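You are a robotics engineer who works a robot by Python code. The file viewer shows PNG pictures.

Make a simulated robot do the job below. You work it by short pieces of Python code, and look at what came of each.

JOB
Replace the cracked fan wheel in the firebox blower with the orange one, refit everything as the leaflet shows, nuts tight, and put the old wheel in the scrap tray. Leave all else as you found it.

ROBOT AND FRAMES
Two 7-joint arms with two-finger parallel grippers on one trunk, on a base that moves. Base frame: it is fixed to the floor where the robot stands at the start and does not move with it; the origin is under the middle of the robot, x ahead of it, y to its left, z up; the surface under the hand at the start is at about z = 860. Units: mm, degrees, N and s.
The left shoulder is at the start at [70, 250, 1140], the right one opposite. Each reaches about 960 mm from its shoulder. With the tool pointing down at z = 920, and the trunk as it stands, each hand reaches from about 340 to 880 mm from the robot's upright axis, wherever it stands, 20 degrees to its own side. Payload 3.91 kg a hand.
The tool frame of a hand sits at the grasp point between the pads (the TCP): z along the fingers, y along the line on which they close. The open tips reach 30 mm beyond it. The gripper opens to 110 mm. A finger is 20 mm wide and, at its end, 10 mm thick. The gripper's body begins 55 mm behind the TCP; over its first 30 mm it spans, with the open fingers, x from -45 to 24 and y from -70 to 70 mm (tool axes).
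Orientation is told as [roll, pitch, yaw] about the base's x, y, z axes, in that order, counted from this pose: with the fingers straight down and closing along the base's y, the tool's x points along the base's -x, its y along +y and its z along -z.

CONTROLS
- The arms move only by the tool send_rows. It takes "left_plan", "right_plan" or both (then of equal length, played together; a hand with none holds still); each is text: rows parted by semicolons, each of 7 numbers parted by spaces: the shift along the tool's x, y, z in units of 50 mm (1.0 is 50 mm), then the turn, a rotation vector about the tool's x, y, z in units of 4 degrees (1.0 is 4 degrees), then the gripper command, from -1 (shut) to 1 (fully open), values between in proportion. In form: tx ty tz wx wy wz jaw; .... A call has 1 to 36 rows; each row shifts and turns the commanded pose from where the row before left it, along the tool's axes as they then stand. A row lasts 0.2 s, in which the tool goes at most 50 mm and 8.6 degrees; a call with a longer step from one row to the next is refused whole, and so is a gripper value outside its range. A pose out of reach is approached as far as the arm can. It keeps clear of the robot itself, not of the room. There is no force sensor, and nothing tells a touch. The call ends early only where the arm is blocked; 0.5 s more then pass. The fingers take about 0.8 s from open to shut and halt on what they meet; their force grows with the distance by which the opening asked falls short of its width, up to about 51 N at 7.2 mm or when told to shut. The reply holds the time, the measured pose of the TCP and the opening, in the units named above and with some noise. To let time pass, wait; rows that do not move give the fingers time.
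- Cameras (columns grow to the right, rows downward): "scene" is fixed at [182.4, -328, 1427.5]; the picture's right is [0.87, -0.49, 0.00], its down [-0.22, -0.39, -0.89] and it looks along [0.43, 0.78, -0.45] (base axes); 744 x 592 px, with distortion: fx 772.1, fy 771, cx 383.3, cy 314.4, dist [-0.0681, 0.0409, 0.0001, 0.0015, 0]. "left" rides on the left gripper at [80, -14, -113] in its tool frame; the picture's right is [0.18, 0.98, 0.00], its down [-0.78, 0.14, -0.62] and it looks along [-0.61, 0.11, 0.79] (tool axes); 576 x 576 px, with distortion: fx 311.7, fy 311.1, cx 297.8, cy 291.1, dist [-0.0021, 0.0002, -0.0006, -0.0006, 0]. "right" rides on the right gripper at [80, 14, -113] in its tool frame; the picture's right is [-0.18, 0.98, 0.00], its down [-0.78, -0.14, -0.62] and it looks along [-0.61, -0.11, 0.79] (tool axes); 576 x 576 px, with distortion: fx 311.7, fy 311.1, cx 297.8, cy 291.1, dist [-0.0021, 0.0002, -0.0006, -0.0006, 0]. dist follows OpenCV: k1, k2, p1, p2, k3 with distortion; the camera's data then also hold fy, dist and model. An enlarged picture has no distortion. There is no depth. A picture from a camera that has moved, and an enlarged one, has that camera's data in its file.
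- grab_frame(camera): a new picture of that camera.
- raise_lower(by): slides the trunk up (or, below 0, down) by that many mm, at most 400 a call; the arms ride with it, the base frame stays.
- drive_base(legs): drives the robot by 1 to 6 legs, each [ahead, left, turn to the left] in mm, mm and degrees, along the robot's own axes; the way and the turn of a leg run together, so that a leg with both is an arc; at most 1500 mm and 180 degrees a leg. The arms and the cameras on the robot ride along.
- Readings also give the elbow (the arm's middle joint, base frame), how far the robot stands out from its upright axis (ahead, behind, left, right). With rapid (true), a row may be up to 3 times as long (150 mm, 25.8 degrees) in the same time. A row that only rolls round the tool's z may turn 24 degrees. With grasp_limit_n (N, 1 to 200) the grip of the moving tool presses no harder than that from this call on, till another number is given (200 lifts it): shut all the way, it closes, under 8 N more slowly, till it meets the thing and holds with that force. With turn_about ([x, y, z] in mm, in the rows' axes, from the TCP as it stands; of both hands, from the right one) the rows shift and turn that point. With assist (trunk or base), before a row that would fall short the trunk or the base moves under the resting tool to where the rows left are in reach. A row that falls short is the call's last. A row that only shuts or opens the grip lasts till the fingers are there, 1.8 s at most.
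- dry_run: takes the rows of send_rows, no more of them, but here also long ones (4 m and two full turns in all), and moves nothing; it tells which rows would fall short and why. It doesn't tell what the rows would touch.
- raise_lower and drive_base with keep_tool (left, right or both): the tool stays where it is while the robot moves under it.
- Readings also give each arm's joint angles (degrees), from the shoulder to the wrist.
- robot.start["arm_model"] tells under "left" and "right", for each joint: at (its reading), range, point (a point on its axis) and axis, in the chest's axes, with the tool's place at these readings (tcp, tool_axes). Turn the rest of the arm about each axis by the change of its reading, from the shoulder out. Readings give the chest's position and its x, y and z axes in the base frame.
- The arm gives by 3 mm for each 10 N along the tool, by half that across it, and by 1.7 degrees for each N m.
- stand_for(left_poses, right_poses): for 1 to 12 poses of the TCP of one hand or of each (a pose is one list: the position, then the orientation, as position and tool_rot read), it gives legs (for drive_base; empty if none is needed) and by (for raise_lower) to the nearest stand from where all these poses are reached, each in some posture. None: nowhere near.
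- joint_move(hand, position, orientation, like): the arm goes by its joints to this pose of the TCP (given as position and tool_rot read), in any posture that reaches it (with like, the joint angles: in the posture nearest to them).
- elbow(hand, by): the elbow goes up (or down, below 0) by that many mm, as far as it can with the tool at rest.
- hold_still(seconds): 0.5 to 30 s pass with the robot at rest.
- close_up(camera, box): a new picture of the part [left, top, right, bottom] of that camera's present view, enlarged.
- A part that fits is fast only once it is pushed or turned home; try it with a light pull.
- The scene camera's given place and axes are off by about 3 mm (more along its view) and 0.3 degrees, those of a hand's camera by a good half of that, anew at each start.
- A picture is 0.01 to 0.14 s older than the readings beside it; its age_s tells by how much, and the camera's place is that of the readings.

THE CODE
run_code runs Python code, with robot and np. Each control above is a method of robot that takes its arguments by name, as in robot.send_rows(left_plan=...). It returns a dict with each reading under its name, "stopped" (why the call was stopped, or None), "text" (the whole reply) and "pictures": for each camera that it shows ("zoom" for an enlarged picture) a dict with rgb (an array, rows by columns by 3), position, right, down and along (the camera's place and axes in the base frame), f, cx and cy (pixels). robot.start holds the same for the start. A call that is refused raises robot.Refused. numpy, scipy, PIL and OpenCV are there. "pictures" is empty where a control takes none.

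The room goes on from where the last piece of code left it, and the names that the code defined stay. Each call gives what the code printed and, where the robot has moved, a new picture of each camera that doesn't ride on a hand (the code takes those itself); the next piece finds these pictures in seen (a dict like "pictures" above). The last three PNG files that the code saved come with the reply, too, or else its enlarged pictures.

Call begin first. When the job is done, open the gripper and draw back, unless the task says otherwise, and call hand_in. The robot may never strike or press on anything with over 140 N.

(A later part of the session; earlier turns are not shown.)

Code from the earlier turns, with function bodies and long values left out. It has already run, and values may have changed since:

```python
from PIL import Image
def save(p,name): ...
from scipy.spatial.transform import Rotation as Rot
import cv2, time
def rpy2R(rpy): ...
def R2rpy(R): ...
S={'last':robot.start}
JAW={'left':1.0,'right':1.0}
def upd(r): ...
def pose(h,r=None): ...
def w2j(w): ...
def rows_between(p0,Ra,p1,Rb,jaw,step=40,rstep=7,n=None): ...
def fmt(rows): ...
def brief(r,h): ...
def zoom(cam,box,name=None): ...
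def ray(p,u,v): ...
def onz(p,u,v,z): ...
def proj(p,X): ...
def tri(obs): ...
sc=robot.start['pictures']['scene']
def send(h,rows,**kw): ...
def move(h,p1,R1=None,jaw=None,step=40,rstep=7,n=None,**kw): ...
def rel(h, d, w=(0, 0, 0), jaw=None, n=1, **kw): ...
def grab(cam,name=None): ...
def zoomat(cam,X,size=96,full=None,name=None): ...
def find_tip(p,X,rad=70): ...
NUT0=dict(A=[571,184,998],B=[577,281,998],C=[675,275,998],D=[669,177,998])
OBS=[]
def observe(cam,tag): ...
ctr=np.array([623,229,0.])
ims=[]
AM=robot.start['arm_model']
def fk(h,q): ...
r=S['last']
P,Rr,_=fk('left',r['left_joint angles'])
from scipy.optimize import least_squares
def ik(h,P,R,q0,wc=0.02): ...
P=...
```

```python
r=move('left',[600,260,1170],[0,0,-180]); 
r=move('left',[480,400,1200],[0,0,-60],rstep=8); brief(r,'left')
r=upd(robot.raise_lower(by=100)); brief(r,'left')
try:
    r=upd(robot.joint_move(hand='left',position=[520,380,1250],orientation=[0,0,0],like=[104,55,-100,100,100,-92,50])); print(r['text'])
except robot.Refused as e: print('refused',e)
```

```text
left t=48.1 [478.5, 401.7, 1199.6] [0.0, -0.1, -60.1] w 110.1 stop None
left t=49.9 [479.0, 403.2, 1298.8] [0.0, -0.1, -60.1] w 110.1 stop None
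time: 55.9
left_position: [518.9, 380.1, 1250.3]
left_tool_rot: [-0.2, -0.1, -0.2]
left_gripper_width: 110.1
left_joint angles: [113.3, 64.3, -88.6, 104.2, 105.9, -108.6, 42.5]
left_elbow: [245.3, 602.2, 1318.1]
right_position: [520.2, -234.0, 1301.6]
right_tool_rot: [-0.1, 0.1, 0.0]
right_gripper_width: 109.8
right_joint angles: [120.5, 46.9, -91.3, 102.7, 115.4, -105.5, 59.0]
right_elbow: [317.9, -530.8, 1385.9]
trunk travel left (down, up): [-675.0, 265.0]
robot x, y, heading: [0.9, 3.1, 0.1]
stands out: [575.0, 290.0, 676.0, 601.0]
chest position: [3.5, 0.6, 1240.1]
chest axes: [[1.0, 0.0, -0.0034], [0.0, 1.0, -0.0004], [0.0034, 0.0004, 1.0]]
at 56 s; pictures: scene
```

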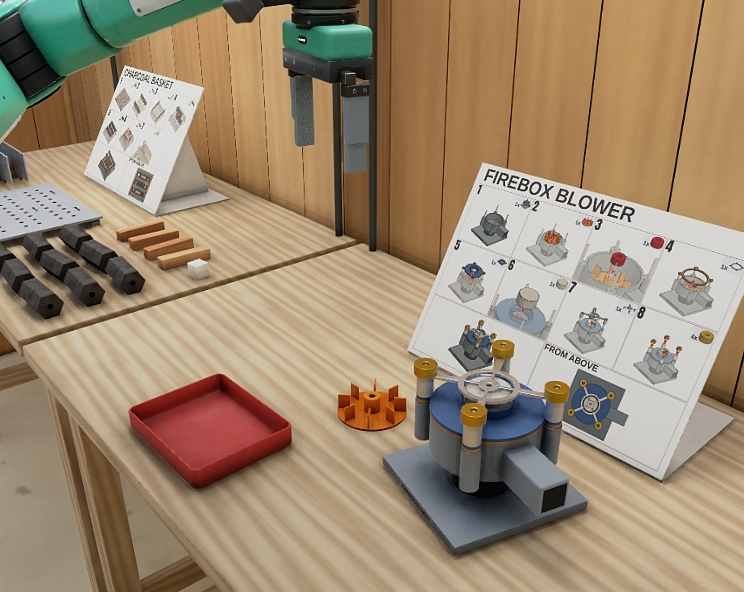

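```python
C={'left':[np.array([520,380,1250.]),rpy2R([0,0,0])],'right':list(pose('right'))}
def asR(R1):
    R1=np.array(R1,float)
    return rpy2R(R1) if R1.shape==(3,) else R1
def go(h,p1=None,R1=None,jaw=None,step=40,rstep=7,n=None,pad=0,**kw):
    p,R=C[h]
    R1=R if R1 is None else asR(R1)
    p1=p if p1 is None else np.array(p1,float)
    if jaw is not None: JAW[h]=jaw
    rows=rows_between(p,R,p1,R1,JAW[h],step,rstep,n)+[[0]*6+[JAW[h]]]*pad
    r=send(h,rows,**kw)
    C[h]=[p1.copy(),R1.copy()]
    if r['stopped']: C[h]=list(pose(h))
    return r
def err(h):
    p,R=pose(h); return p-C[h][0], Rot.from_matrix(R@C[h][1].T).as_rotvec(degrees=True)
def st(h,tag=''):
    r=S['last']; e,a=err(h)
    print(tag,h,'t=%.0f'%r['time'],r[h+'_position'],r[h+'_tool_rot'],'w',r[h+'_gripper_width'],'err',e.round(1),a.round(1),'j7',r[h+'_joint angles'][6],r['stopped'] or '')
NUT0=dict(A=[573,176,1004],B=[580,275,1004],C=[680,268,1004],D=[673,169,1004])
OBS=[]
ctr=np.array([626,222,0.])
for yaw,off,z in [(0,20,1090),(60,20,1080),(110,15,1090),(0,70,1140),(-60,15,1075),(-120,25,1100),(-180,20,1090)]:
    a=np.radians(yaw); P=ctr-off*np.array([np.cos(a),np.sin(a),0])+[0,0,z]
    r=go('left',P,[0,0,yaw]); r=upd(robot.hold_still(seconds=0.5)); st('left'); print(r['left_joint angles'])
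    observe('left',str((yaw,off,z)))
for k in 'ABCD':
    o=[(q['p'],*q['uv']) for q in OBS if q['k']==k]
    if len(o)>1: print(k,tri(o))
```

```text
left t=59 [606.9, 223.2, 1088.8] [-0.1, 0.1, -0.1] w 110.1 err [ 0.9  1.2 -1.2] [-0.1  0.1 -0.1] j7 54.2 
[99.0, 43.7, -96.2, 98.3, 96.4, -88.9, 54.2]
(0, 20, 1090) [('A', np.float64(30.4), np.float64(1.45)), ('B', np.float64(8.9), np.float64(1.38)), ('C', np.float64(11.0), np.float64(0.81)), ('D', np.float64(23.3), np.float64(0.87))]
 left t=62 [617.6, 203.7, 1081.5] [0.0, -0.1, 60.0] w 110.1 err [ 1.6 -1.   1.5] [ 0.1 -0.1  0. ] j7 114.8 
[99.9, 40.5, -98.6, 96.0, 97.0, -87.1, 114.8]
(60, 20, 1080) [('A', np.float64(23.9), np.float64(1.51)), ('B', np.float64(9.3), np.float64(0.99)), ('C', np.float64(15.1), np.float64(0.88)), ('D', np.float64(32.4), np.float64(1.3))]
 left t=65 [631.2, 207.4, 1089.2] [0.2, 0.0, 109.8] w 110.1 err [ 0.1 -0.5 -0.8] [-0.1  0.2 -0.2] j7 162.2 
[101.4, 39.5, -100.1, 92.9, 98.8, -86.8, 162.2]
(110, 15, 1090) [('A', np.float64(11.2), np.float64(1.2)), ('B', np.float64(17.3), np.float64(0.85)), ('C', np.float64(20.2), np.float64(1.16)), ('D', np.float64(10.7), np.float64(1.67))]
 left t=69 [556.5, 223.1, 1138.1] [0.0, -0.1, 0.0] w 110.1 err [ 0.5  1.1 -1.9] [ 0.  -0.1  0. ] j7 59.8 
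[102.6, 47.5, -92.4, 107.0, 99.9, -93.9, 59.8]
(0, 70, 1140) [('A', np.float64(23.6), np.float64(1.23)), ('B', np.float64(15.2), np.float64(1.19)), ('C', np.float64(14.1), np.float64(0.79)), ('D', np.float64(20.6), np.float64(0.81))]
 left t=72 [618.0, 234.6, 1074.6] [-0.1, 0.0, -60.2] w 110.1 err [-0.5 -0.4 -0.4] [-0.   0.1 -0.2] j7 -8.2 
[96.1, 44.2, -93.7, 96.3, 94.3, -89.8, -8.2]
(-60, 15, 1075) [('B', np.float64(25.3), np.float64(1.6)), ('C', np.float64(14.5), np.float64(1.08)), ('D', np.float64(15.4), np.float64(0.74))]
 left t=74 [638.4, 243.6, 1099.8] [0.0, -0.1, -120.1] w 110.1 err [-0.1 -0.1 -0.2] [-0.1  0.1 -0.1] j7 -71.6 
[97.9, 42.9, -92.3, 91.4, 95.8, -92.9, -71.6]
(-120, 25, 1100) [('A', np.float64(14.6), np.float64(0.84)), ('B', np.float64(18.2), np.float64(1.28)), ('C', np.float64(21.9), np.float64(1.55)), ('D', np.float64(19.0), np.float64(0.98))]
 left t=77 [645.2, 223.4, 1088.1] [-0.1, 0.0, 179.6] w 110.1 err [-0.8  1.4 -1.9] [ 0.1 -0.  -0.4] j7 -130.4 
[94.9, 40.0, -89.9, 89.9, 93.5, -93.4, -130.4]
(-180, 20, 1090) [('A', np.float64(10.1), np.float64(0.8)), ('B', np.float64(10.1), np.float64(0.95)), ('D', np.float64(12.0), np.float64(1.33))]
A (array([ 573.1 ,  174.7 , 1006.12]), [1.24, 1.53, 1.93, 1.38, 1.31, 1.02])
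B (array([ 579.98,  274.67, 1005.86]), [0.98, 1.57, 1.71, 1.69, 2.26, 1.11, 0.92])
C (array([ 679.64,  267.24, 1005.7 ]), [0.77, 1.83, 2.14, 1.59, 2.47, 1.56])
D (array([ 672.6 ,  167.55, 1005.3 ]), [1.19, 2.01, 2.22, 1.67, 2.32, 1.44, 0.66])
at 77 s; pictures: scene, 158_zoom.png, 159_zoom.png, 160_zoom.png
```

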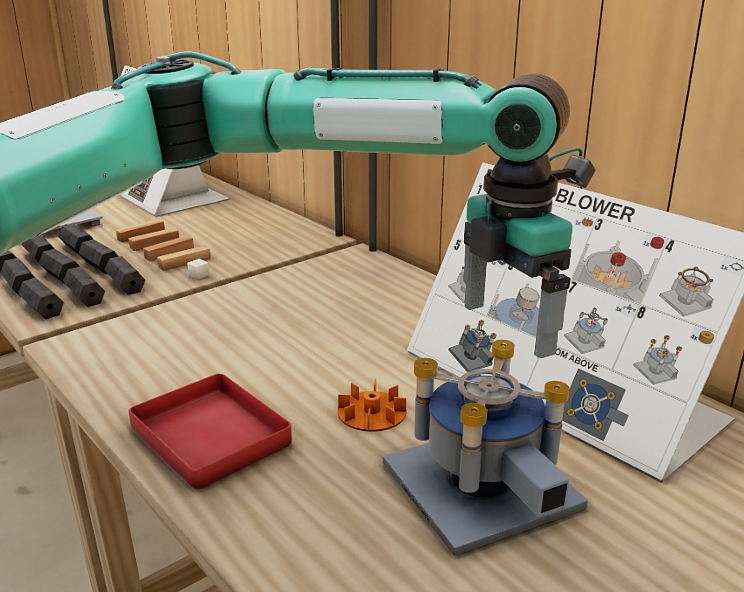

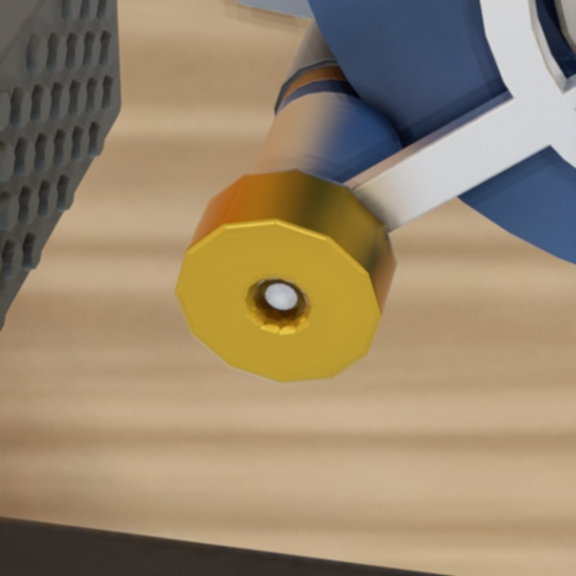

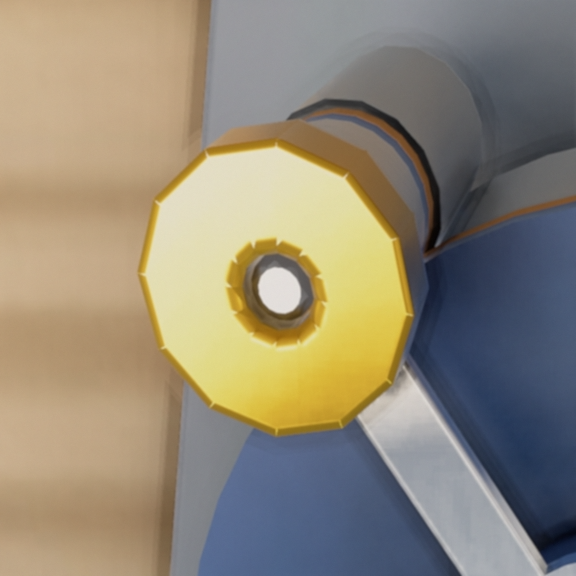

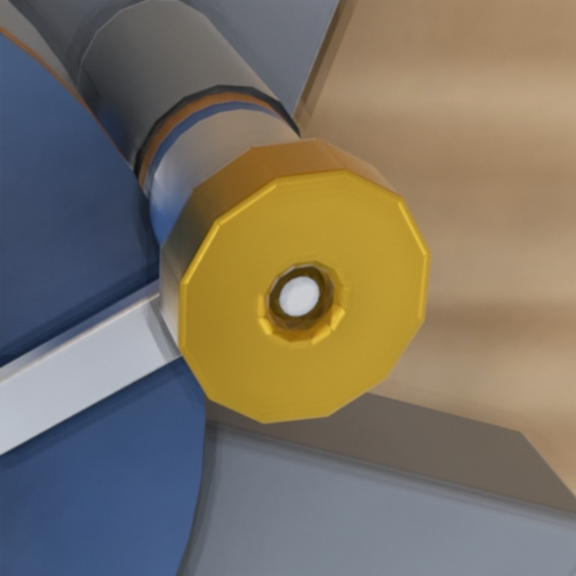

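```python
NUT0=dict(A=[573,175,1006],B=[580,275,1006],C=[680,267,1006],D=[673,168,1006])
go('left',[610,222,1120],[0,0,-90],rstep=8)
go('left',[600,222,1120],[0,0,0],rstep=8)
tgt=np.array([626,221,1006.])
for rpy,dist in [([0,30,0],95),([-28,0,0],110),([25,10,0],110),([0,-22,0],100)]:
    R=rpy2R(rpy); P=tgt-R@np.array([-10,0,dist])
    r=go('left',P,R); r=upd(robot.hold_still(seconds=0.5)); st('left'); print(r['left_joint angles'])
    observe('left',str(rpy))
go('left',[590,222,1120],[0,0,0])
def corr(p,x):
    B=np.stack([p['right'],p['down'],p['along']],1); q=dict(p)
    q['position']=np.array(p['position'])+B@x[:3]
    B2=B@Rot.from_rotvec(x[3:6],degrees=True).as_matrix()
    q['right'],q['down'],q['along']=B2.T
    return q
def ba(obs,fixed=None):
    ks=sorted(set(o['k'] for o in obs))
    def f(x):
        res=[]
        for o in obs:
            X=fixed[o['k']] if fixed else x[6+3*ks.index(o['k']):][:3]
            q=corr(o['p'],x[:6]); d=np.linalg.norm(X-q['position'])
            res+=list((proj(q,X)[0]-o['uv'])*d/q['f'])
        return np.r_[res,x[:3]*0.1,x[3:6]*1.0]
    x0=np.r_[np.zeros(6),np.ravel([NUT0[k] for k in ks])] if not fixed else np.zeros(6)
    s=least_squares(f,x0,diff_step=None,x_scale=1.0,loss='soft_l1',f_scale=0.4)
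    return s,ks
s,ks=ba(OBS); print(s.x[:6]); print(s.x[6:].reshape(-1,3)); print('rms',np.sqrt(np.mean(s.fun[:-6]**2))); print(s.fun[:-6].reshape(-1,2).T.round(1))
```

```text
left t=85 [664.0, 221.2, 1094.3] [-0.1, 30.2, 0.0] w 110.1 err [-0.8  0.2  1. ] [-0.1  0.2  0.1] j7 35.9 
[97.4, 26.1, -101.3, 60.4, 116.9, -111.1, 35.9]
[0, 30, 0] [('A', np.float64(20.3), np.float64(1.55)), ('B', np.float64(22.9), np.float64(1.35)), ('C', np.float64(19.9), np.float64(1.1)), ('D', np.float64(22.9), np.float64(1.15))]
 left t=87 [614.6, 275.5, 1103.4] [-28.1, 0.0, -0.1] w 110.1 err [-1.4  2.9  0.3] [-0.1  0.  -0.1] j7 35.2 
[94.3, 56.7, -90.5, 94.2, 115.0, -76.0, 35.2]
[-28, 0, 0] [('A', np.float64(14.7), np.float64(1.43)), ('B', np.float64(21.7), np.float64(1.4)), ('C', np.float64(8.5), np.float64(0.84)), ('D', np.float64(11.8), np.float64(0.81))]
 left t=89 [634.3, 173.6, 1106.2] [25.0, 10.1, 0.0] w 110.1 err [ 0.8 -0.9  0.3] [ 0.   0.1 -0. ] j7 52.4 
[107.2, 21.8, -110.9, 81.4, 101.4, -104.6, 52.4]
[25, 10, 0] [('A', np.float64(19.9), np.float64(1.67)), ('B', np.float64(17.2), np.float64(1.3)), ('C', np.float64(12.7), np.float64(0.84)), ('D', np.float64(18.3), np.float64(1.0))]
 left t=92 [579.3, 221.1, 1095.1] [0.1, -21.9, -0.4] w 110.1 err [0.  0.1 0.1] [ 0.1  0.1 -0.4] j7 68.6 
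[109.2, 50.0, -107.8, 117.1, 78.9, -73.0, 68.6]
[0, -22, 0] [('A', np.float64(22.4), np.float64(1.22)), ('B', np.float64(23.9), np.float64(1.09))]
[0.82 1.25 2.72 0.31 0.06 0.23]
[[ 573.55  175.36 1006.43]
 [ 580.8   273.88 1006.6 ]
 [ 678.85  266.6  1006.62]
 [ 671.79  168.22 1006.22]]
rms 0.7558821406602525
[[-0.1 -0.6 -0.3 -0.2 -0.   0.2  0.6  0.9  0.2  0.   0.2  0.3  0.1 -0.2  0.1  0.2 -0.4 -0.8 -0.6 -0.1 -0.3  0.   0.1 -0.2 -0.3 -0.8 -0.3  0.1  0.4
  -0.2 -0.3 -0.1 -0.1 -0.2  0.5  0.2  0.7  0.5  0.5  0.4]
 [-0.1 -0.1 -0.2 -0.2  0.4  0.3  0.7  0.4 -2.3 -1.4 -1.6 -2.4 -0.  -0.3 -0.2 -0.1  2.4  2.1  2.4  0.3 -0.7 -0.7 -0.3 -0.1  0.3 -0.1  1.2  1.1  1.
   1.1 -0.3 -0.5 -0.5 -0.2  0.   0.5  0.3  0.  -0.1  0.1]]
at 93 s; pictures: scene, 189_zoom.png, 190_zoom.png, 191_zoom.png
```

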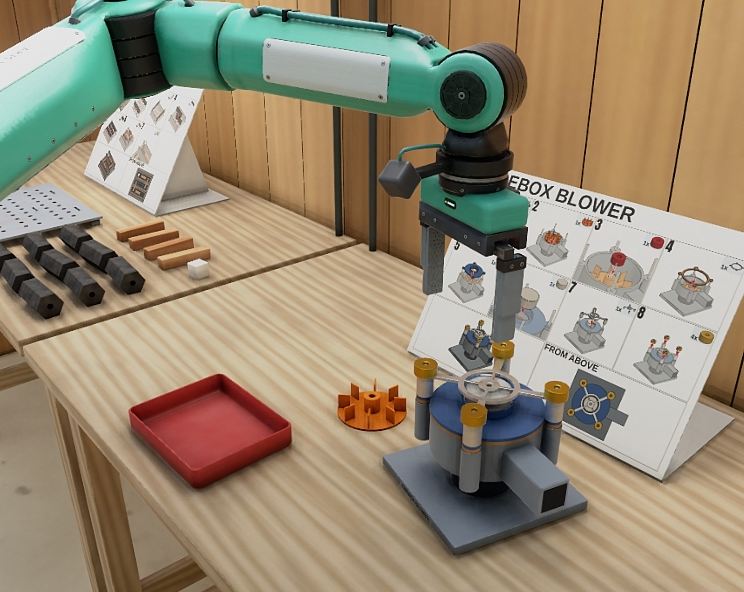

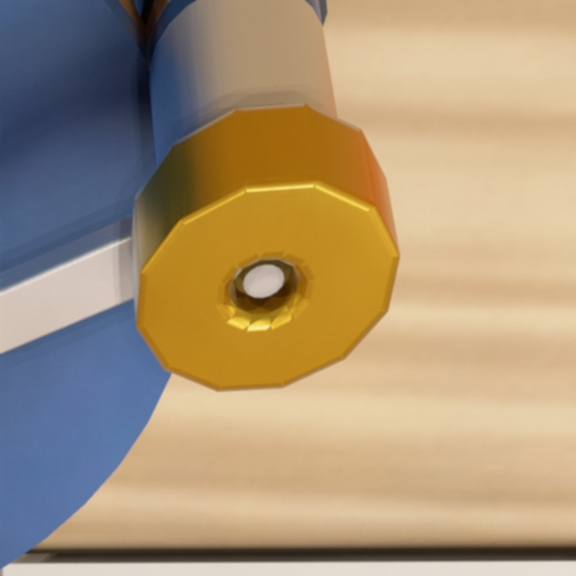

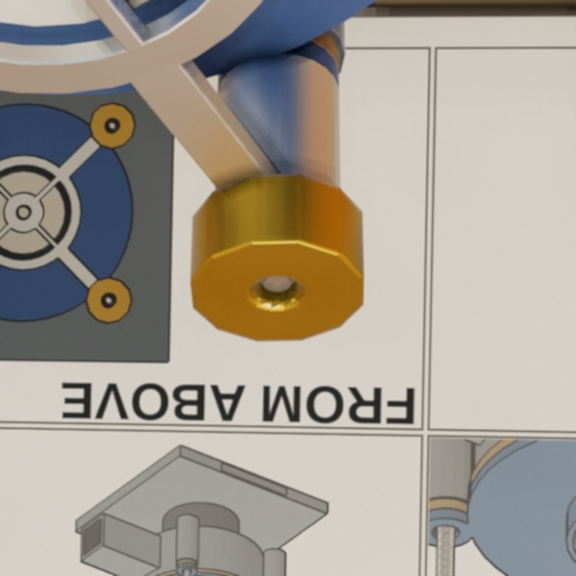

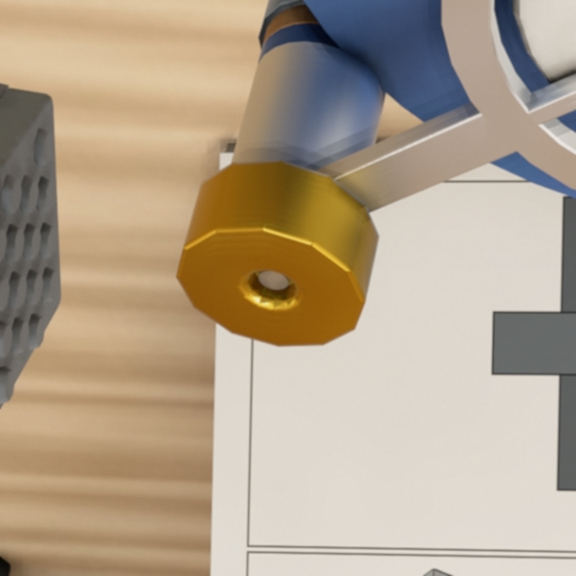

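```python
CAL={'left':s.x[:6].copy()}
TIP={k:s.x[6+3*i:9+3*i].copy() for i,k in enumerate(ks)}
def meas_off(cam='left',keys='ABCD'):
    full=grab(cam); out=[]
    for k in keys:
        z=zoomat(cam,TIP[k],full=full); b=find_tip(z,TIP[k])
        if b is not None: out.append(onz(corr(z,CAL[cam]),*b[1],TIP[k][2])[:2]-TIP[k][:2])
    return np.array(out),full
P0=np.array([600,222,1085.])
go('left',P0,[0,0,0])
for d in [(0,0,0),None,(1,0,0),(2,0,0),(2,1,0),None,(2,2,0),(0,0,0),(10,0,0),(0,0,0),(0,10,0),(0,0,0),(0,0,15),(0,0,0),(-10,0,0),(0,0,0)]:
    if d is not None: go('left',P0+d,pad=1)
    o,full=meas_off(keys='AB'); e,a=err('left')
    print(d,'err',e.round(1),a.round(1),'apparent offset',o.ravel().round(1),'cam',full['position'],np.array(full['along']).tolist())
grab('left','l.png')
```

```text
(0, 0, 0) err [ 0.6 -2.1 -2.2] [-0.3  0.2 -0.2] apparent offset [-0.1 -0.7 -0.3 -0.5] cam [ 521.   204.7 1195.8] [0.6035, 0.1069, -0.7902]
None err [ 0.6 -2.1 -2.2] [-0.3  0.2 -0.2] apparent offset [-0.2 -0.7 -0.3 -0.5] cam [ 521.   204.7 1195.8] [0.6035, 0.1069, -0.7902]
(1, 0, 0) err [ 1.3 -1.  -0.4] [-0.3  0.1 -0.2] apparent offset [ 0.2  0.1  0.1 -0.2] cam [ 522.2  206.4 1196.3] [0.6037, 0.1056, -0.7902]
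(2, 0, 0) err [-0.3 -1.  -0.6] [-0.3  0.2 -0.2] apparent offset [ 0.5 -0.   0.7  0.3] cam [ 523.   207.4 1197.6] [0.6034, 0.1039, -0.7906]
(2, 1, 0) err [ 0.1 -1.5 -0.5] [-0.3  0.2 -0.2] apparent offset [ 0.4 -0.1  0.6  0.2] cam [ 523.3  207.9 1197.7] [0.6034, 0.1039, -0.7906]
None err [ 0.1 -1.5 -0.5] [-0.3  0.2 -0.2] apparent offset [ 0.3 -0.1  0.6  0.2] cam [ 523.3  207.9 1197.7] [0.6034, 0.1039, -0.7906]
(2, 2, 0) err [-0.5 -1.5 -0.7] [-0.3  0.2 -0.2] apparent offset [-0.1  0.7 -0.2  0.3] cam [ 522.5  209.  1196.3] [0.6035, 0.1077, -0.7901]
(0, 0, 0) err [ 0.5 -1.4 -0.8] [-0.3  0.1 -0.2] apparent offset [0.1 0.5 0.  0.8] cam [ 521.1  206.9 1197.9] [0.6035, 0.1074, -0.7901]
(10, 0, 0) err [ 1.  -1.3  0.6] [-0.3  0.2 -0.2] apparent offset [-0.1 -0.6 -0.1 -0.9] cam [ 531.8  205.9 1196.6] [0.6016, 0.1061, -0.7917]
(0, 0, 0) err [ 0.4 -1.2 -1.1] [-0.3  0.2 -0.2] apparent offset [-1.  -0.4 -1.  -0.9] cam [ 520.9  206.4 1195.9] [0.6032, 0.107, -0.7904]
(0, 10, 0) err [ 0.1 -0.2  0.4] [-0.3  0.2 -0.2] apparent offset [-0.6  1.1 -0.5  0.9] cam [ 520.4  217.7 1197.7] [0.6038, 0.1055, -0.7902]
(0, 0, 0) err [-0.8 -0.3 -0.9] [-0.3  0.1 -0.2] apparent offset [-0.4  0.7 -0.2  1. ] cam [ 519.5  208.4 1198.1] [0.6036, 0.1052, -0.7903]
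(0, 0, 15) err [ 0.1 -1.5  0.3] [-0.3  0.2 -0.2] apparent offset [ 0.3 -0.7  0.3 -0.5] cam [ 521.4  206.9 1212.8] [0.6037, 0.1047, -0.7904]
(0, 0, 0) err [ 2.2 -0.1 -0.7] [-0.3  0.2 -0.2] apparent offset [0.2 0.7 0.3 0.9] cam [ 521.9  208.3 1198. ] [0.6037, 0.1062, -0.79]
(-10, 0, 0) err [ 1.  -0.1 -0.9] [-0.3  0.1 -0.2] apparent offset [0.2 0.1 0.2 0.1] cam [ 511.4  208.4 1197.3] [0.6034, 0.1063, -0.7903]
(0, 0, 0) err [ 1.1  0.  -1.7] [-0.3  0.2 -0.2] apparent offset [ 0.1 -0.3  0.2 -1. ] cam [ 521.8  207.2 1195. ] [0.6019, 0.1063, -0.7914]
at 104 s; pictures: scene, l.png
```

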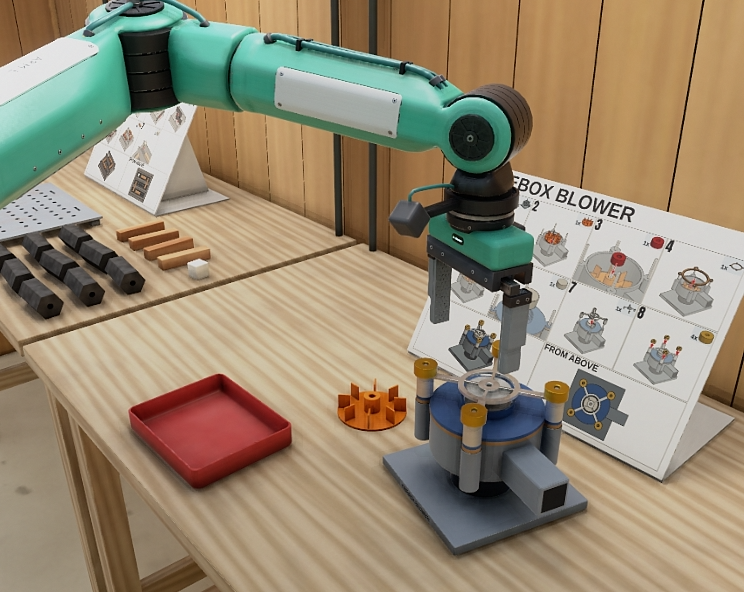

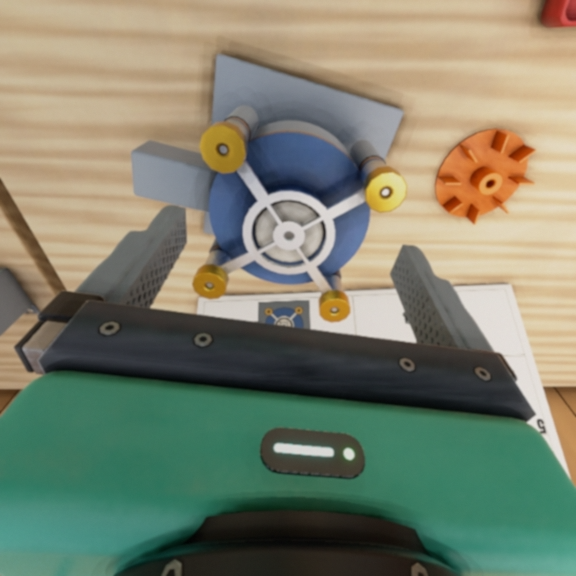

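```python
def orth(B):
    U,_,Vt=np.linalg.svd(B); return U@Vt
# mount estimate: average over readings
MOUNT={}
def mount_from(h,p):
    P,R=pose(h); B=np.stack([p['right'],p['down'],p['along']],1)
    return R.T@(p['position']-P), R.T@B
def withpose(p,h,P,R,cal=None):
    t,B=MOUNT[h]; q=dict(p); q['position']=P+R@t; q['right'],q['down'],q['along']=(R@B).T
    return corr(q,CAL[h] if cal is None else cal)
Bs=[];ts=[];rec=[]
for d in [(0,0,0),(1,0,0),(2,0,0),(2,1,0),(2,2,0),(0,0,0),(10,0,0),(0,0,0),(0,10,0),(0,0,0),(0,0,15),(0,0,0),(-10,0,0),(0,0,0),(0,-10,0),(0,0,0),(0,0,-10),(0,0,0)]:
    go('left',P0+d,pad=1); full=grab('left'); t,B=mount_from('left',full); ts.append(t);Bs.append(B)
    zz=[]
    for k in 'ABCD':
        z=zoomat('left',TIP[k],full=full); b=find_tip(z,TIP[k]); z.pop('rgb')
        if b is not None: zz.append((k,z,b[1]))
    rec.append((d,C['left'][0].copy(),C['left'][1].copy(),pose('left'),zz))
print(np.mean(ts,0),np.std(ts,0)); MOUNT['left']=(np.array([80,-14,-113.]),orth(np.mean(Bs,0))); print(MOUNT['left'][1].T.round(4).tolist())
for d,P,R,(Pm,Rm),zz in rec:
    o=np.array([onz(withpose(z,'left',P,R),*uv,TIP[k][2])[:2]-TIP[k][:2] for k,z,uv in zz])
    print(d,o.ravel().round(2),'read err',(Pm-P).round(1))
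save(full,'l.png')
```

```text
[  79.97  -14.96 -112.77] [0.79 1.18 1.02]
[[0.18, 0.9837, -0.0017], [-0.7753, 0.1408, -0.6157], [-0.6054, 0.1121, 0.788]]
(0, 0, 0) [ 0.1   0.49 -0.    1.35  0.64  1.36  0.68  0.76] read err [ 1.   1.9 -0.9]
(1, 0, 0) [1.17 0.45 1.09 1.32 1.88 1.32 1.72 0.69] read err [-0.1  1.9 -0.9]
(2, 0, 0) [1.11 1.05 0.99 1.82 1.64 1.85 1.61 1.33] read err [-0.9  0.3 -1.1]
(2, 1, 0) [1.05 1.98 0.97 2.78 1.66 2.77 1.58 2.26] read err [-0.8 -0.6 -1.1]
(2, 2, 0) [1.05 1.91 0.94 2.63 1.55 2.65 1.44 2.18] read err [-1.6 -1.2 -0.1]
(0, 0, 0) [0.69 1.33 0.63 1.97 1.1  1.95 1.02 1.6 ] read err [ 0.2  0.5 -0.7]
(10, 0, 0) [0.59 0.86 0.48 1.49 1.07 1.54 0.96 1.13] read err [-0.4  2.  -1.2]
(0, 0, 0) [0.66 0.84 0.55 0.98 0.47 0.96 0.41 1.15] read err [-0.9  1.  -0.8]
(0, 10, 0) [0.78 1.05 0.65 1.21 0.74 1.33 0.63 1.41] read err [-0.5  1.2 -0.5]
(0, 0, 0) [0.87 1.9  0.82 2.2  0.97 2.17 0.87 2.15] read err [-2.1 -0.6 -0.4]
(0, 0, 15) [0.89 1.55 0.82 2.63 1.83 2.64 1.68 1.8 ] read err [-0.6 -1.5 -1.2]
(0, 0, 0) [1.48 1.62 1.38 2.8  2.43 2.8  2.37 1.89] read err [-0.4  0.7 -2.9]
(-10, 0, 0) [1.56 0.97 1.42 1.98 2.25 2.04 2.17 1.3 ] read err [-0.8  0.4 -0.8]
(0, 0, 0) [1.21 0.77 1.24 2.28 2.77 2.23 2.57 0.9 ] read err [-0.8 -0.8 -2.8]
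(0, -10, 0) [1.33 1.81 1.19 2.6  1.81 2.56 1.73 2.09] read err [-1.3 -1.9 -0.7]
(0, 0, 0) [0.39 0.31 0.31 0.97 0.87 0.99 0.72 0.58] read err [ 1.  -0.1  0.4]
(0, 0, -10) [-0.65  1.42 -0.71  2.3   0.02  2.26 -0.11  1.69] read err [ 0.8  0.2 -2.1]
(0, 0, 0) [-0.11  2.13 -0.28  2.47 -0.14  2.51 -0.11  2.49] read err [ 0.5 -0.5 -0.4]
at 116 s; pictures: scene, l.png
```

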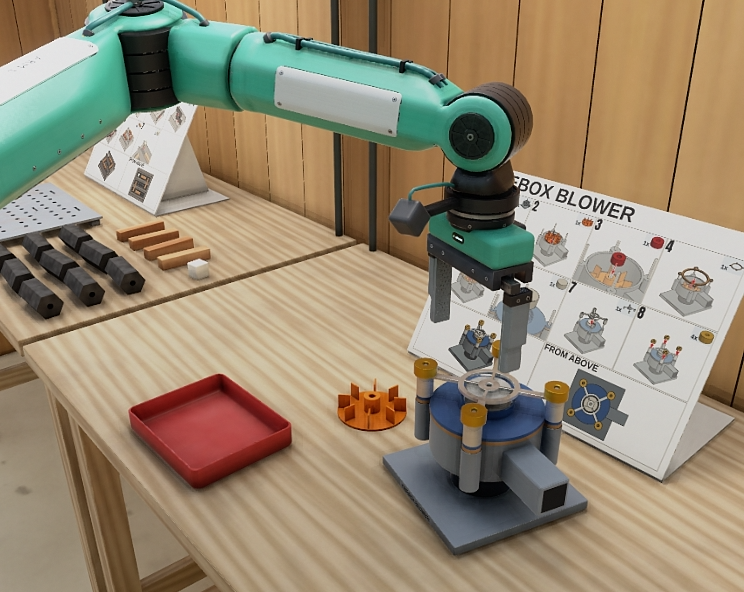

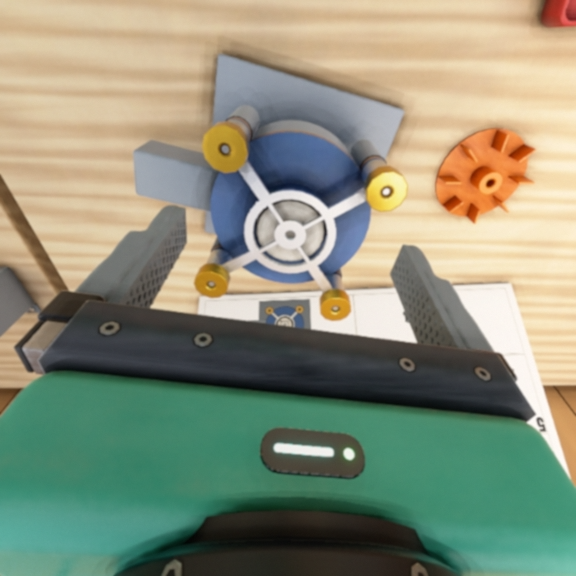

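```python
def Rfrom(z,x):
    z=np.array(z,float);z/=np.linalg.norm(z);x=np.array(x,float);x-=z*(x@z);x/=np.linalg.norm(x)
    return np.stack([x,np.cross(z,x),z],1)
a=np.radians(22)
Robs=Rfrom([0,np.cos(a),-np.sin(a)],[0,0,-1]); camp=np.array([610,-160,1035.])
Pobs=camp-Robs@np.array([80,14,-113.]); print(Pobs,R2rpy(Robs))
q,e=ik('right',Pobs-[4,1,1240],Robs,[90,40,-80,90,90,-60,60]); print(q,e,fk('right',q)[2][3]+[4,1,1240])
C['right']=list(pose('right'))
p,R=C['right']
rows=rows_between(p,R,Pobs+[0,-40,100],Robs,1)
print(len(rows)); print(robot.dry_run(right_plan=fmt(rows))['text'])
```

```text
[ 624.    -25.26 1066.84] [ -0. -68.  90.]
[ 48.49  26.86 -42.28  91.72 101.76 -64.65 -50.41] 4.065644552406462e-05 [ 352.57 -419.47 1011.28]
16
every row is in reach
at 116 s; pictures: scene
```

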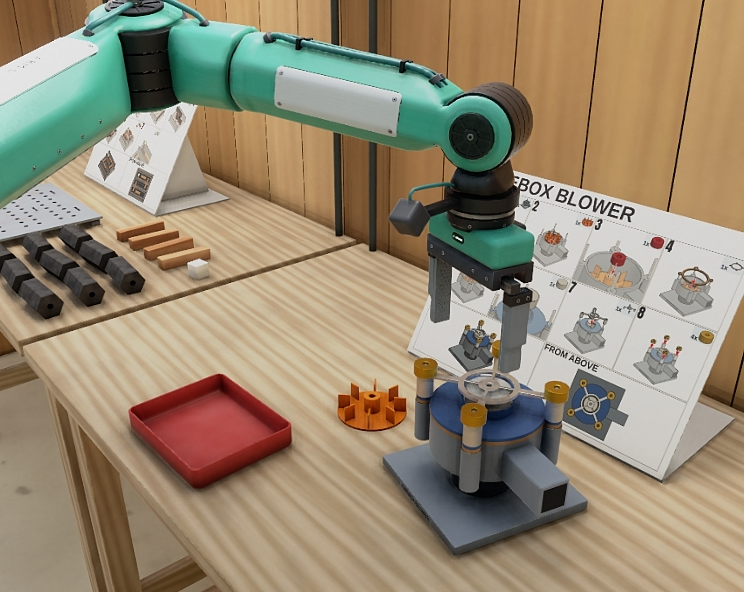

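```python
p=grab('right'); Image.fromarray(p['rgb'][::-1,::-1]).save('r.png')
for uv in [(100,100),(300,100),(500,100),(100,250),(300,250),(500,250)]: print(uv,onz(p,*uv,860))
```

```text
(100, 100) [ 447.02 -529.19  860.  ]
(300, 100) [ 501.54 -228.93  860.  ]
(500, 100) [556.02  72.16 860.  ]
(100, 250) [ 687.83 -677.22  860.  ]
(300, 250) [ 760.96 -275.03  860.  ]
(500, 250) [834.53 128.43 860.  ]
at 116 s; pictures: r.png
```

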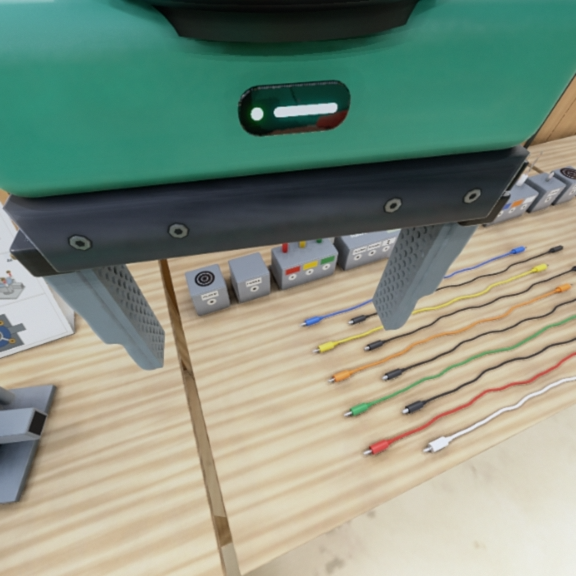

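```python
go('right',Pobs+[0,-40,100],Robs); st('right'); print(S['last']['right_elbow'])
go('right',Pobs,Robs); st('right'); print(S['last']['right_elbow'],S['last']['right_joint angles']); st('left')
pR=grab('right'); Image.fromarray(pR['rgb'][::-1,::-1]).save('r.png')
z=zoomat('right',[626,221,985],size=192,full=pR); Image.fromarray(z['rgb'][::-1,::-1]).save('z1.png')
```

```text
right t=120 [626.8, -62.9, 1169.6] [-0.7, -68.4, 90.6] w 109.8 err [2.8 2.4 2.8] [ 0.4 -0.3 -0. ] j7 -52.2 
[369.8, -502.2, 1157.3]
 right t=122 [627.7, -21.5, 1069.6] [-0.7, -68.4, 90.7] w 109.8 err [3.7 3.8 2.8] [ 0.4 -0.3  0.1] j7 -58.4 
[377.0, -470.4, 1104.9] [65.1, 36.4, -68.3, 92.2, 122.8, -47.5, -58.4]
 left t=122 [600.6, 221.4, 1084.4] [-0.3, 0.1, -0.2] w 110.1 err [ 0.6 -0.6 -0.6] [-0.3  0.1 -0.2] j7 54.1
at 121 s; pictures: scene, r.png, z1.png
```

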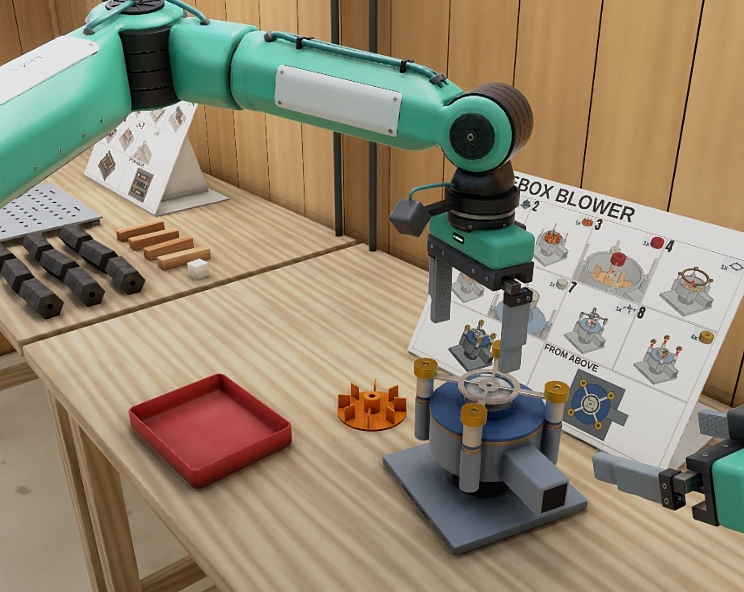

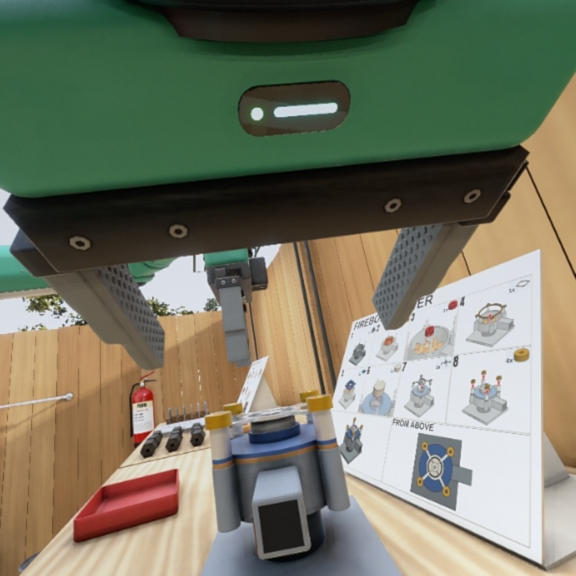

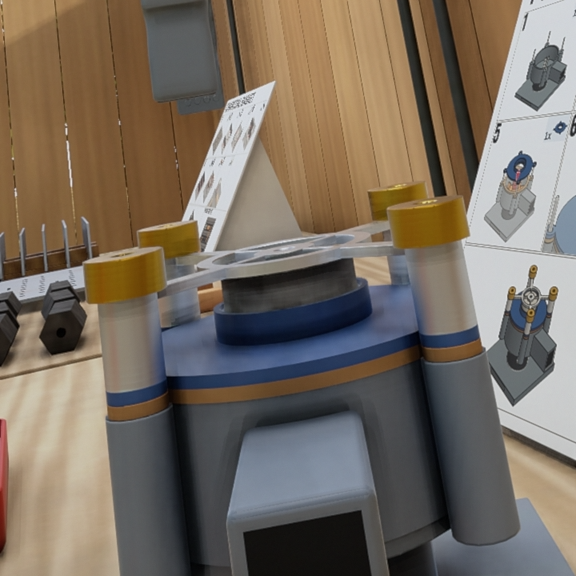

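```python
from PIL import ImageDraw
def rectify(p,O,ex,ey,hx,hy,res,labels=None,tick=5,grid=False):
    # image x along ex, image up along ey, centred O
    nx,ny=int(2*hx*res),int(2*hy*res)
    gx=(np.arange(nx)-nx/2+.5)/res; gy=-(np.arange(ny)-ny/2+.5)/res
    X=np.array(O,float)+gx[None,:,None]*np.array(ex)+gy[:,None,None]*np.array(ey)
    D=X-p['position']; c=D@np.stack([p['right'],p['down'],p['along']],1)
    x=c[...,0]/c[...,2];y=c[...,1]/c[...,2]
    if p.get('dist') is not None:
        k1,k2,p1,p2,k3=p['dist'];r2=x*x+y*y;f=1+k1*r2+k2*r2**2
        x,y=x*f+2*p1*x*y+p2*(r2+2*x*x),y*f+p1*(r2+2*y*y)+2*p2*x*y
    im=cv2.remap(p['rgb'],(x*p['f']+p['cx']).astype('f4'),(y*p.get('fy',p['f'])+p['cy']).astype('f4'),cv2.INTER_CUBIC)
    if labels is None: return im
    I=Image.fromarray(im);d=ImageDraw.Draw(I,'RGBA')
    a0,b0,sa,sb=labels
    for t in range(int(np.ceil((a0-hx)/tick))*tick,int(a0+hx)+1,tick):
        u=nx/2+(t-a0)*res*sa; d.line([u,0,u,8],fill=(255,0,0,255))
        if grid: d.line([u,0,u,ny],fill=(255,0,0,50))
        if t%(2*tick)==0: d.text((u-8,9),str(t),fill=(255,0,0,255))
    for t in range(int(np.ceil((b0-hy)/tick))*tick,int(b0+hy)+1,tick):
        v=ny/2-(t-b0)*res*sb; d.line([0,v,8,v],fill=(255,0,0,255))
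        if grid: d.line([0,v,nx,v],fill=(255,0,0,50))
        if t%(2*tick)==0: d.text((10,v-5),str(t),fill=(255,0,0,255))
    return np.array(I)
def side(p,O,hx=30,hy=30,res=8,**k):
    d=np.array(O,float)-p['position'];d[2]=0;d/=np.linalg.norm(d)
    return rectify(p,O,np.cross(d,[0,0,1]),[0,0,1],hx,hy,res,(0,O[2],1,1),**k)
def top(p,O,h=30,res=8,**k):
    return rectify(p,O,[1,0,0],[0,1,0],h,h,res,(O[0],O[1],1,1),**k)
def show(name,*ims,cols=None):
    cols=cols or len(ims)
    H=max(i.shape[0] for i in ims);W=max(i.shape[1] for i in ims)
    rows=int(np.ceil(len(ims)/cols));o=np.zeros((rows*(H+4),cols*(W+4),3),'u1')
    for n,i in enumerate(ims): o[(n//cols)*(H+4):,(n%cols)*(W+4):][:i.shape[0],:i.shape[1]]=i
    Image.fromarray(o).save(name)
CAL['right']=np.zeros(6);CAL['scene']=np.zeros(6)
def zc(cam,X,size=None,full=None):
    size=size or (124 if cam=='scene' else 96)
    if cam=='scene': full=sc
    return corr(zoomat(cam,X,size,full),CAL[cam])
ims=[side(zc('right',TIP[k]-[0,0,20],full=pR),TIP[k]-[0,0,20],25,40,8,grid=True) for k in 'AD']+[side(zc('right',[626,221,990],full=pR),[626,221,986.5],40,40,8,grid=True)]
show('z1.png',*ims)
pL=grab('left')
show('z2.png',*[top(zc('left',TIP[k],full=pL),TIP[k]+[0,0,1.5],20,12,grid=True) for k in 'ABCD'],cols=2)
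show('z3.png',*[top(zc('scene',TIP[k]),TIP[k]+[0,0,1.5],20,12,grid=True) for k in 'ABCD'],cols=2)
```

```text
at 121 s; pictures: z1.png, z2.png, z3.png
```

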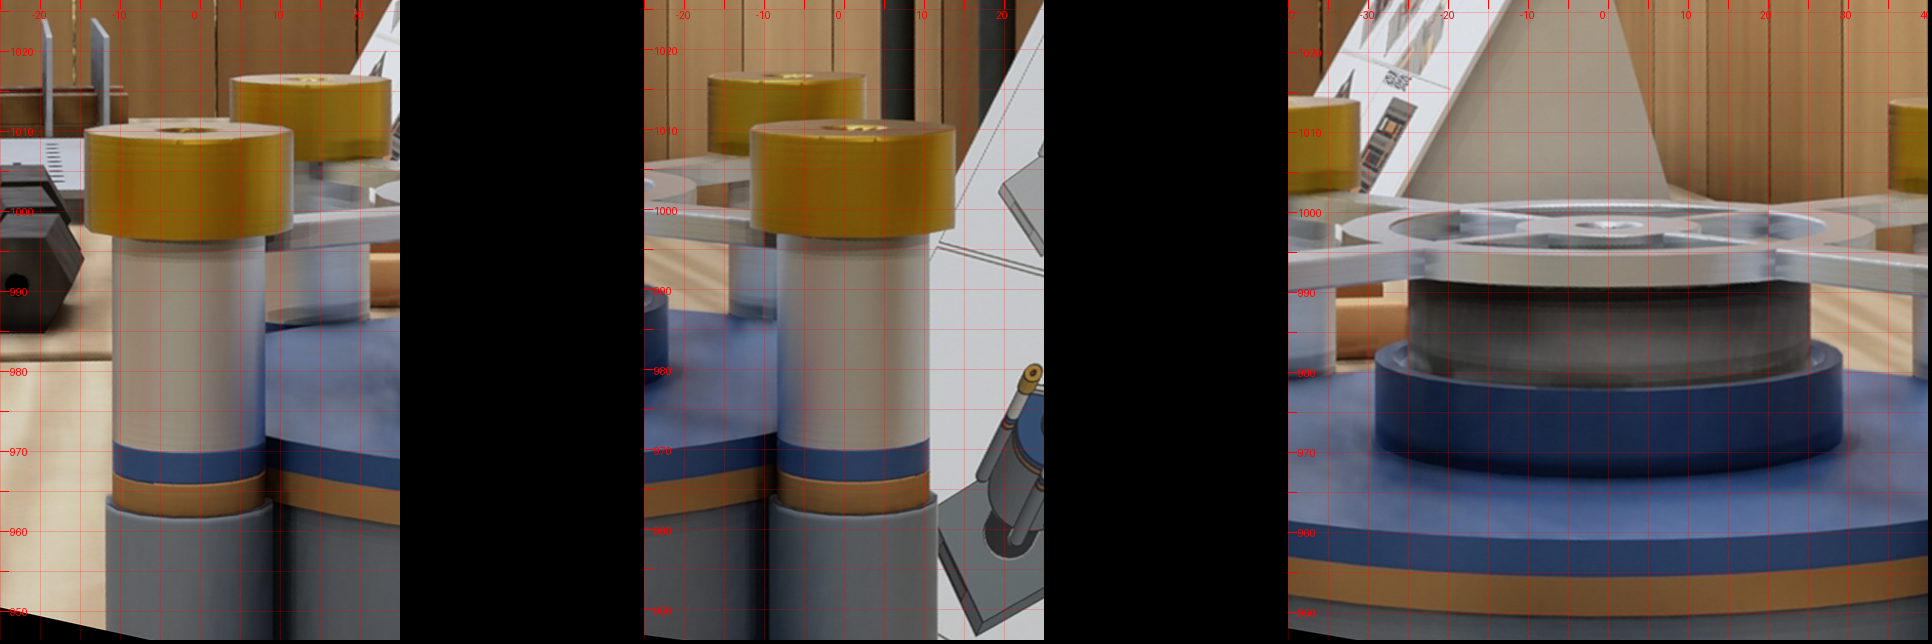

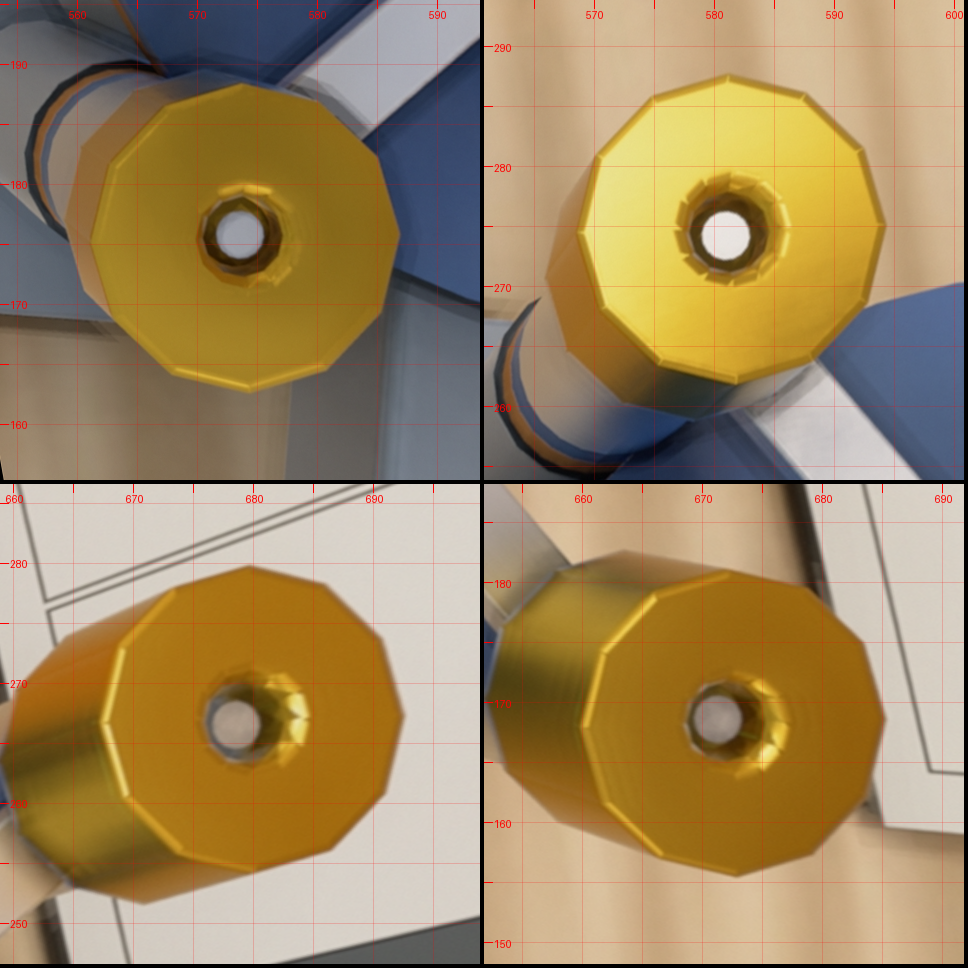

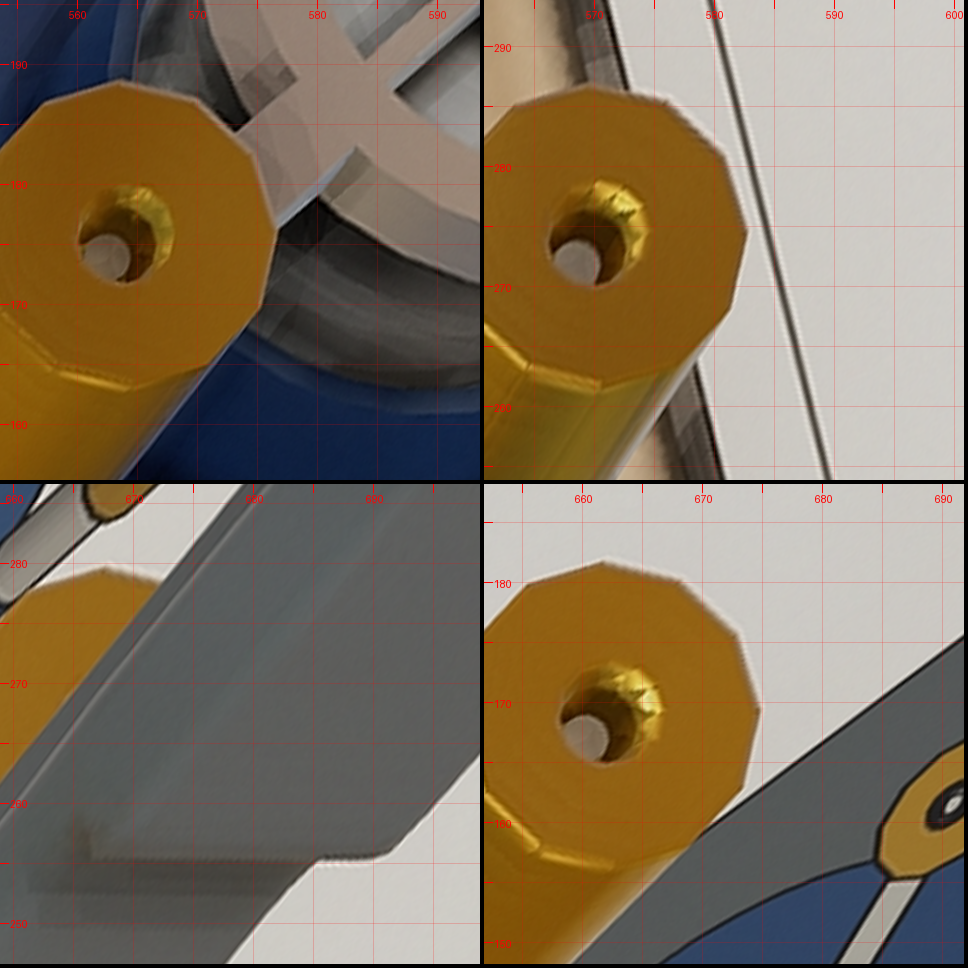

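```python
VIEWS=[]
def view(tag):
    full=grab('left'); zz=[]
    for k in 'ABCD':
        u,v=proj(full,TIP[k])[0]
        if not(20<u<556 and 20<v<400): continue
        z=zoomat('left',TIP[k],full=full); b=find_tip(z,TIP[k],rad=45); z.pop('rgb')
        if b is not None: zz.append((k,z,b[1]))
    VIEWS.append(dict(cmd=[c.copy() for c in C['left']],meas=pose('left'),zz=zz)); return ''.join(k for k,_,_ in zz)
out=[]
for P,yaw in [((600,222,1075),0),((680,222,1085),0),((690,300,1120),0),((640,160,1130),0),((600,222,1200),0),((560,260,1180),0),((640,222,1070),0),
              ((626,200,1075),90),((626,270,1080),90),((680,270,1110),90),((570,240,1120),90),((626,215,1170),90),
              ((615,210,1070),45),((615,235,1075),-45),((626,240,1075),-90),((626,180,1085),-90),((680,200,1120),-90),((570,220,1130),-90),((626,250,1190),-90),
              ((640,235,1075),-135),((645,222,1075),-180),((570,222,1085),-180),((590,280,1120),-180),((590,170,1130),-180),((640,222,1190),-180),((640,210,1080),-215)]:
    cy=R2rpy(C['left'][1])[2]
    go('left',P,[0,0,yaw],pad=1,rstep=8); out.append(view(''))
print(out); st('left')
def ba2(V,scale_prior=None):
    def unpack(x): return x[:6],x[6:18].reshape(4,3),x[18:].reshape(-1,6)
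    def f(x):
        cal,X,dv=unpack(x);res=[]
        for v,d in zip(V,dv):
            P=(v['cmd'][0]+v['meas'][0])/2+d[:3]; R=Rot.from_rotvec(d[3:],degrees=True).as_matrix()@v['meas'][1]
            for k,z,uv in v['zz']:
                q=withpose(z,'left',P,R,cal); Xk=X['ABCD'.index(k)]; D=Xk-q['position']; w=D@q['along']
                res+=list((np.array([D@q['right']/w*q['f']+q['cx'],D@q['down']/w*q['f']+q['cy']])-uv)/1.0)
            res+=list(d[:3]/0.6)+list(d[3:]/0.1)
        return np.r_[res,cal[:3]/2,cal[3:]/0.25]
    x0=np.r_[np.zeros(6),np.ravel([TIP[k] for k in 'ABCD']),np.zeros(6*len(V))]
    s=least_squares(f,x0,loss='soft_l1',f_scale=2,max_nfev=30)
    cov=np.linalg.inv(s.jac.T@s.jac)
    return unpack(s.x),np.sqrt(np.diag(cov))[:18],s
(cal,X,dv),sd,s2=ba2(VIEWS); print(cal,X,sd,sep='\n'); print(dv.std(0),np.sqrt(np.mean(s2.fun**2))); print([np.linalg.norm(X[i]-X[(i+1)%4]).round(2) for i in range(4)]); print(dv.round(1))
go('left',[600,222,1110],[0,0,-110],rstep=8);go('left',[600,222,1110],[0,0,0],rstep=8); grab('left','l.png');
```

```text
['ABCD', 'CD', 'CD', 'ABD', 'ACD', 'ABCD', 'ABCD', 'ABCD', 'BC', 'BC', 'ABC', 'ABCD', 'A', 'BD', 'ABCD', 'AD', 'ACD', 'ABC', 'ABCD', 'C', 'ABD', 'AB', 'ABCD', 'ABD', 'ABD', 'ABD']
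 left t=157 [639.9, 211.0, 1077.5] [0.1, 0.2, 144.8] w 110.1 err [-0.1  1.  -2.5] [-0.2 -0.1 -0.2] j7 -163.4 
[ 0.1  -0.09 -0.1  -0.16  0.12 -0.07]
[[ 573.24  174.71 1006.63]
 [ 580.05  274.59 1006.65]
 [ 680.1   267.73 1006.42]
 [ 673.22  167.93 1006.28]]
[0.32 1.25 1.59 0.06 0.1  0.12 0.22 0.22 2.07 0.22 0.2  2.07 0.22 0.22 2.07 0.23 0.23 2.07]
[0.58 0.5  0.47 0.04 0.04 0.15] 0.9297169815590186
[np.float64(100.11), np.float64(100.29), np.float64(100.03), np.float64(100.21)]
[[-0.2  0.   0.7  0.  -0.   0.1]
 [-0.4 -0.5 -0.1  0.   0.  -0.1]
 [ 0.1  0.6  0.1  0.  -0.  -0. ]
 [-0.3 -0.3  0.1 -0.   0.  -0.1]
 [ 0.1  0.5 -0.5  0.   0.  -0. ]
 [ 0.1 -0.2  0.5 -0.  -0.  -0. ]
 [ 1.   0.5  0.3  0.  -0.  -0. ]
 [-0.3 -0.4 -0.4  0.   0.  -0.1]
 [ 0.2  0.1  0.2  0.   0.  -0.1]
 [ 0.5 -0.1  0.2 -0.   0.  -0.1]
 [ 0.8  0.3  0.1  0.  -0.1  0. ]
 [ 0.   0.9 -0.2  0.1 -0.   0. ]
 [-0.5 -0.7 -0.1 -0.   0.   0. ]
 [ 0.1 -0.6 -0.  -0.   0.  -0.1]
 [ 0.3 -0.2  0.2  0.   0.1 -0. ]
 [ 0.5  0.2 -0.1  0.   0.   0.2]
 [-0.4  0.8  0.6 -0.  -0.   0.6]
 [-0.5  0.3  1.1  0.   0.   0. ]
 [-0.8  0.  -0.3  0.   0.1  0. ]
 [ 0.4 -0.5  0.1 -0.  -0.  -0. ]
 [ 0.8 -0.1  0.1  0.  -0.   0. ]
 [ 0.9  0.4 -0.7  0.  -0.  -0. ]
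 [-1.4  0.5 -1.  -0.1 -0.   0.3]
 [-0.2 -0.7 -0.7 -0.   0.  -0. ]
 [-0.  -1.2 -0.4 -0.1 -0.   0. ]
 [-1.1  0.3  0.4  0.1  0.  -0. ]]
at 163 s; pictures: scene, l.png
```

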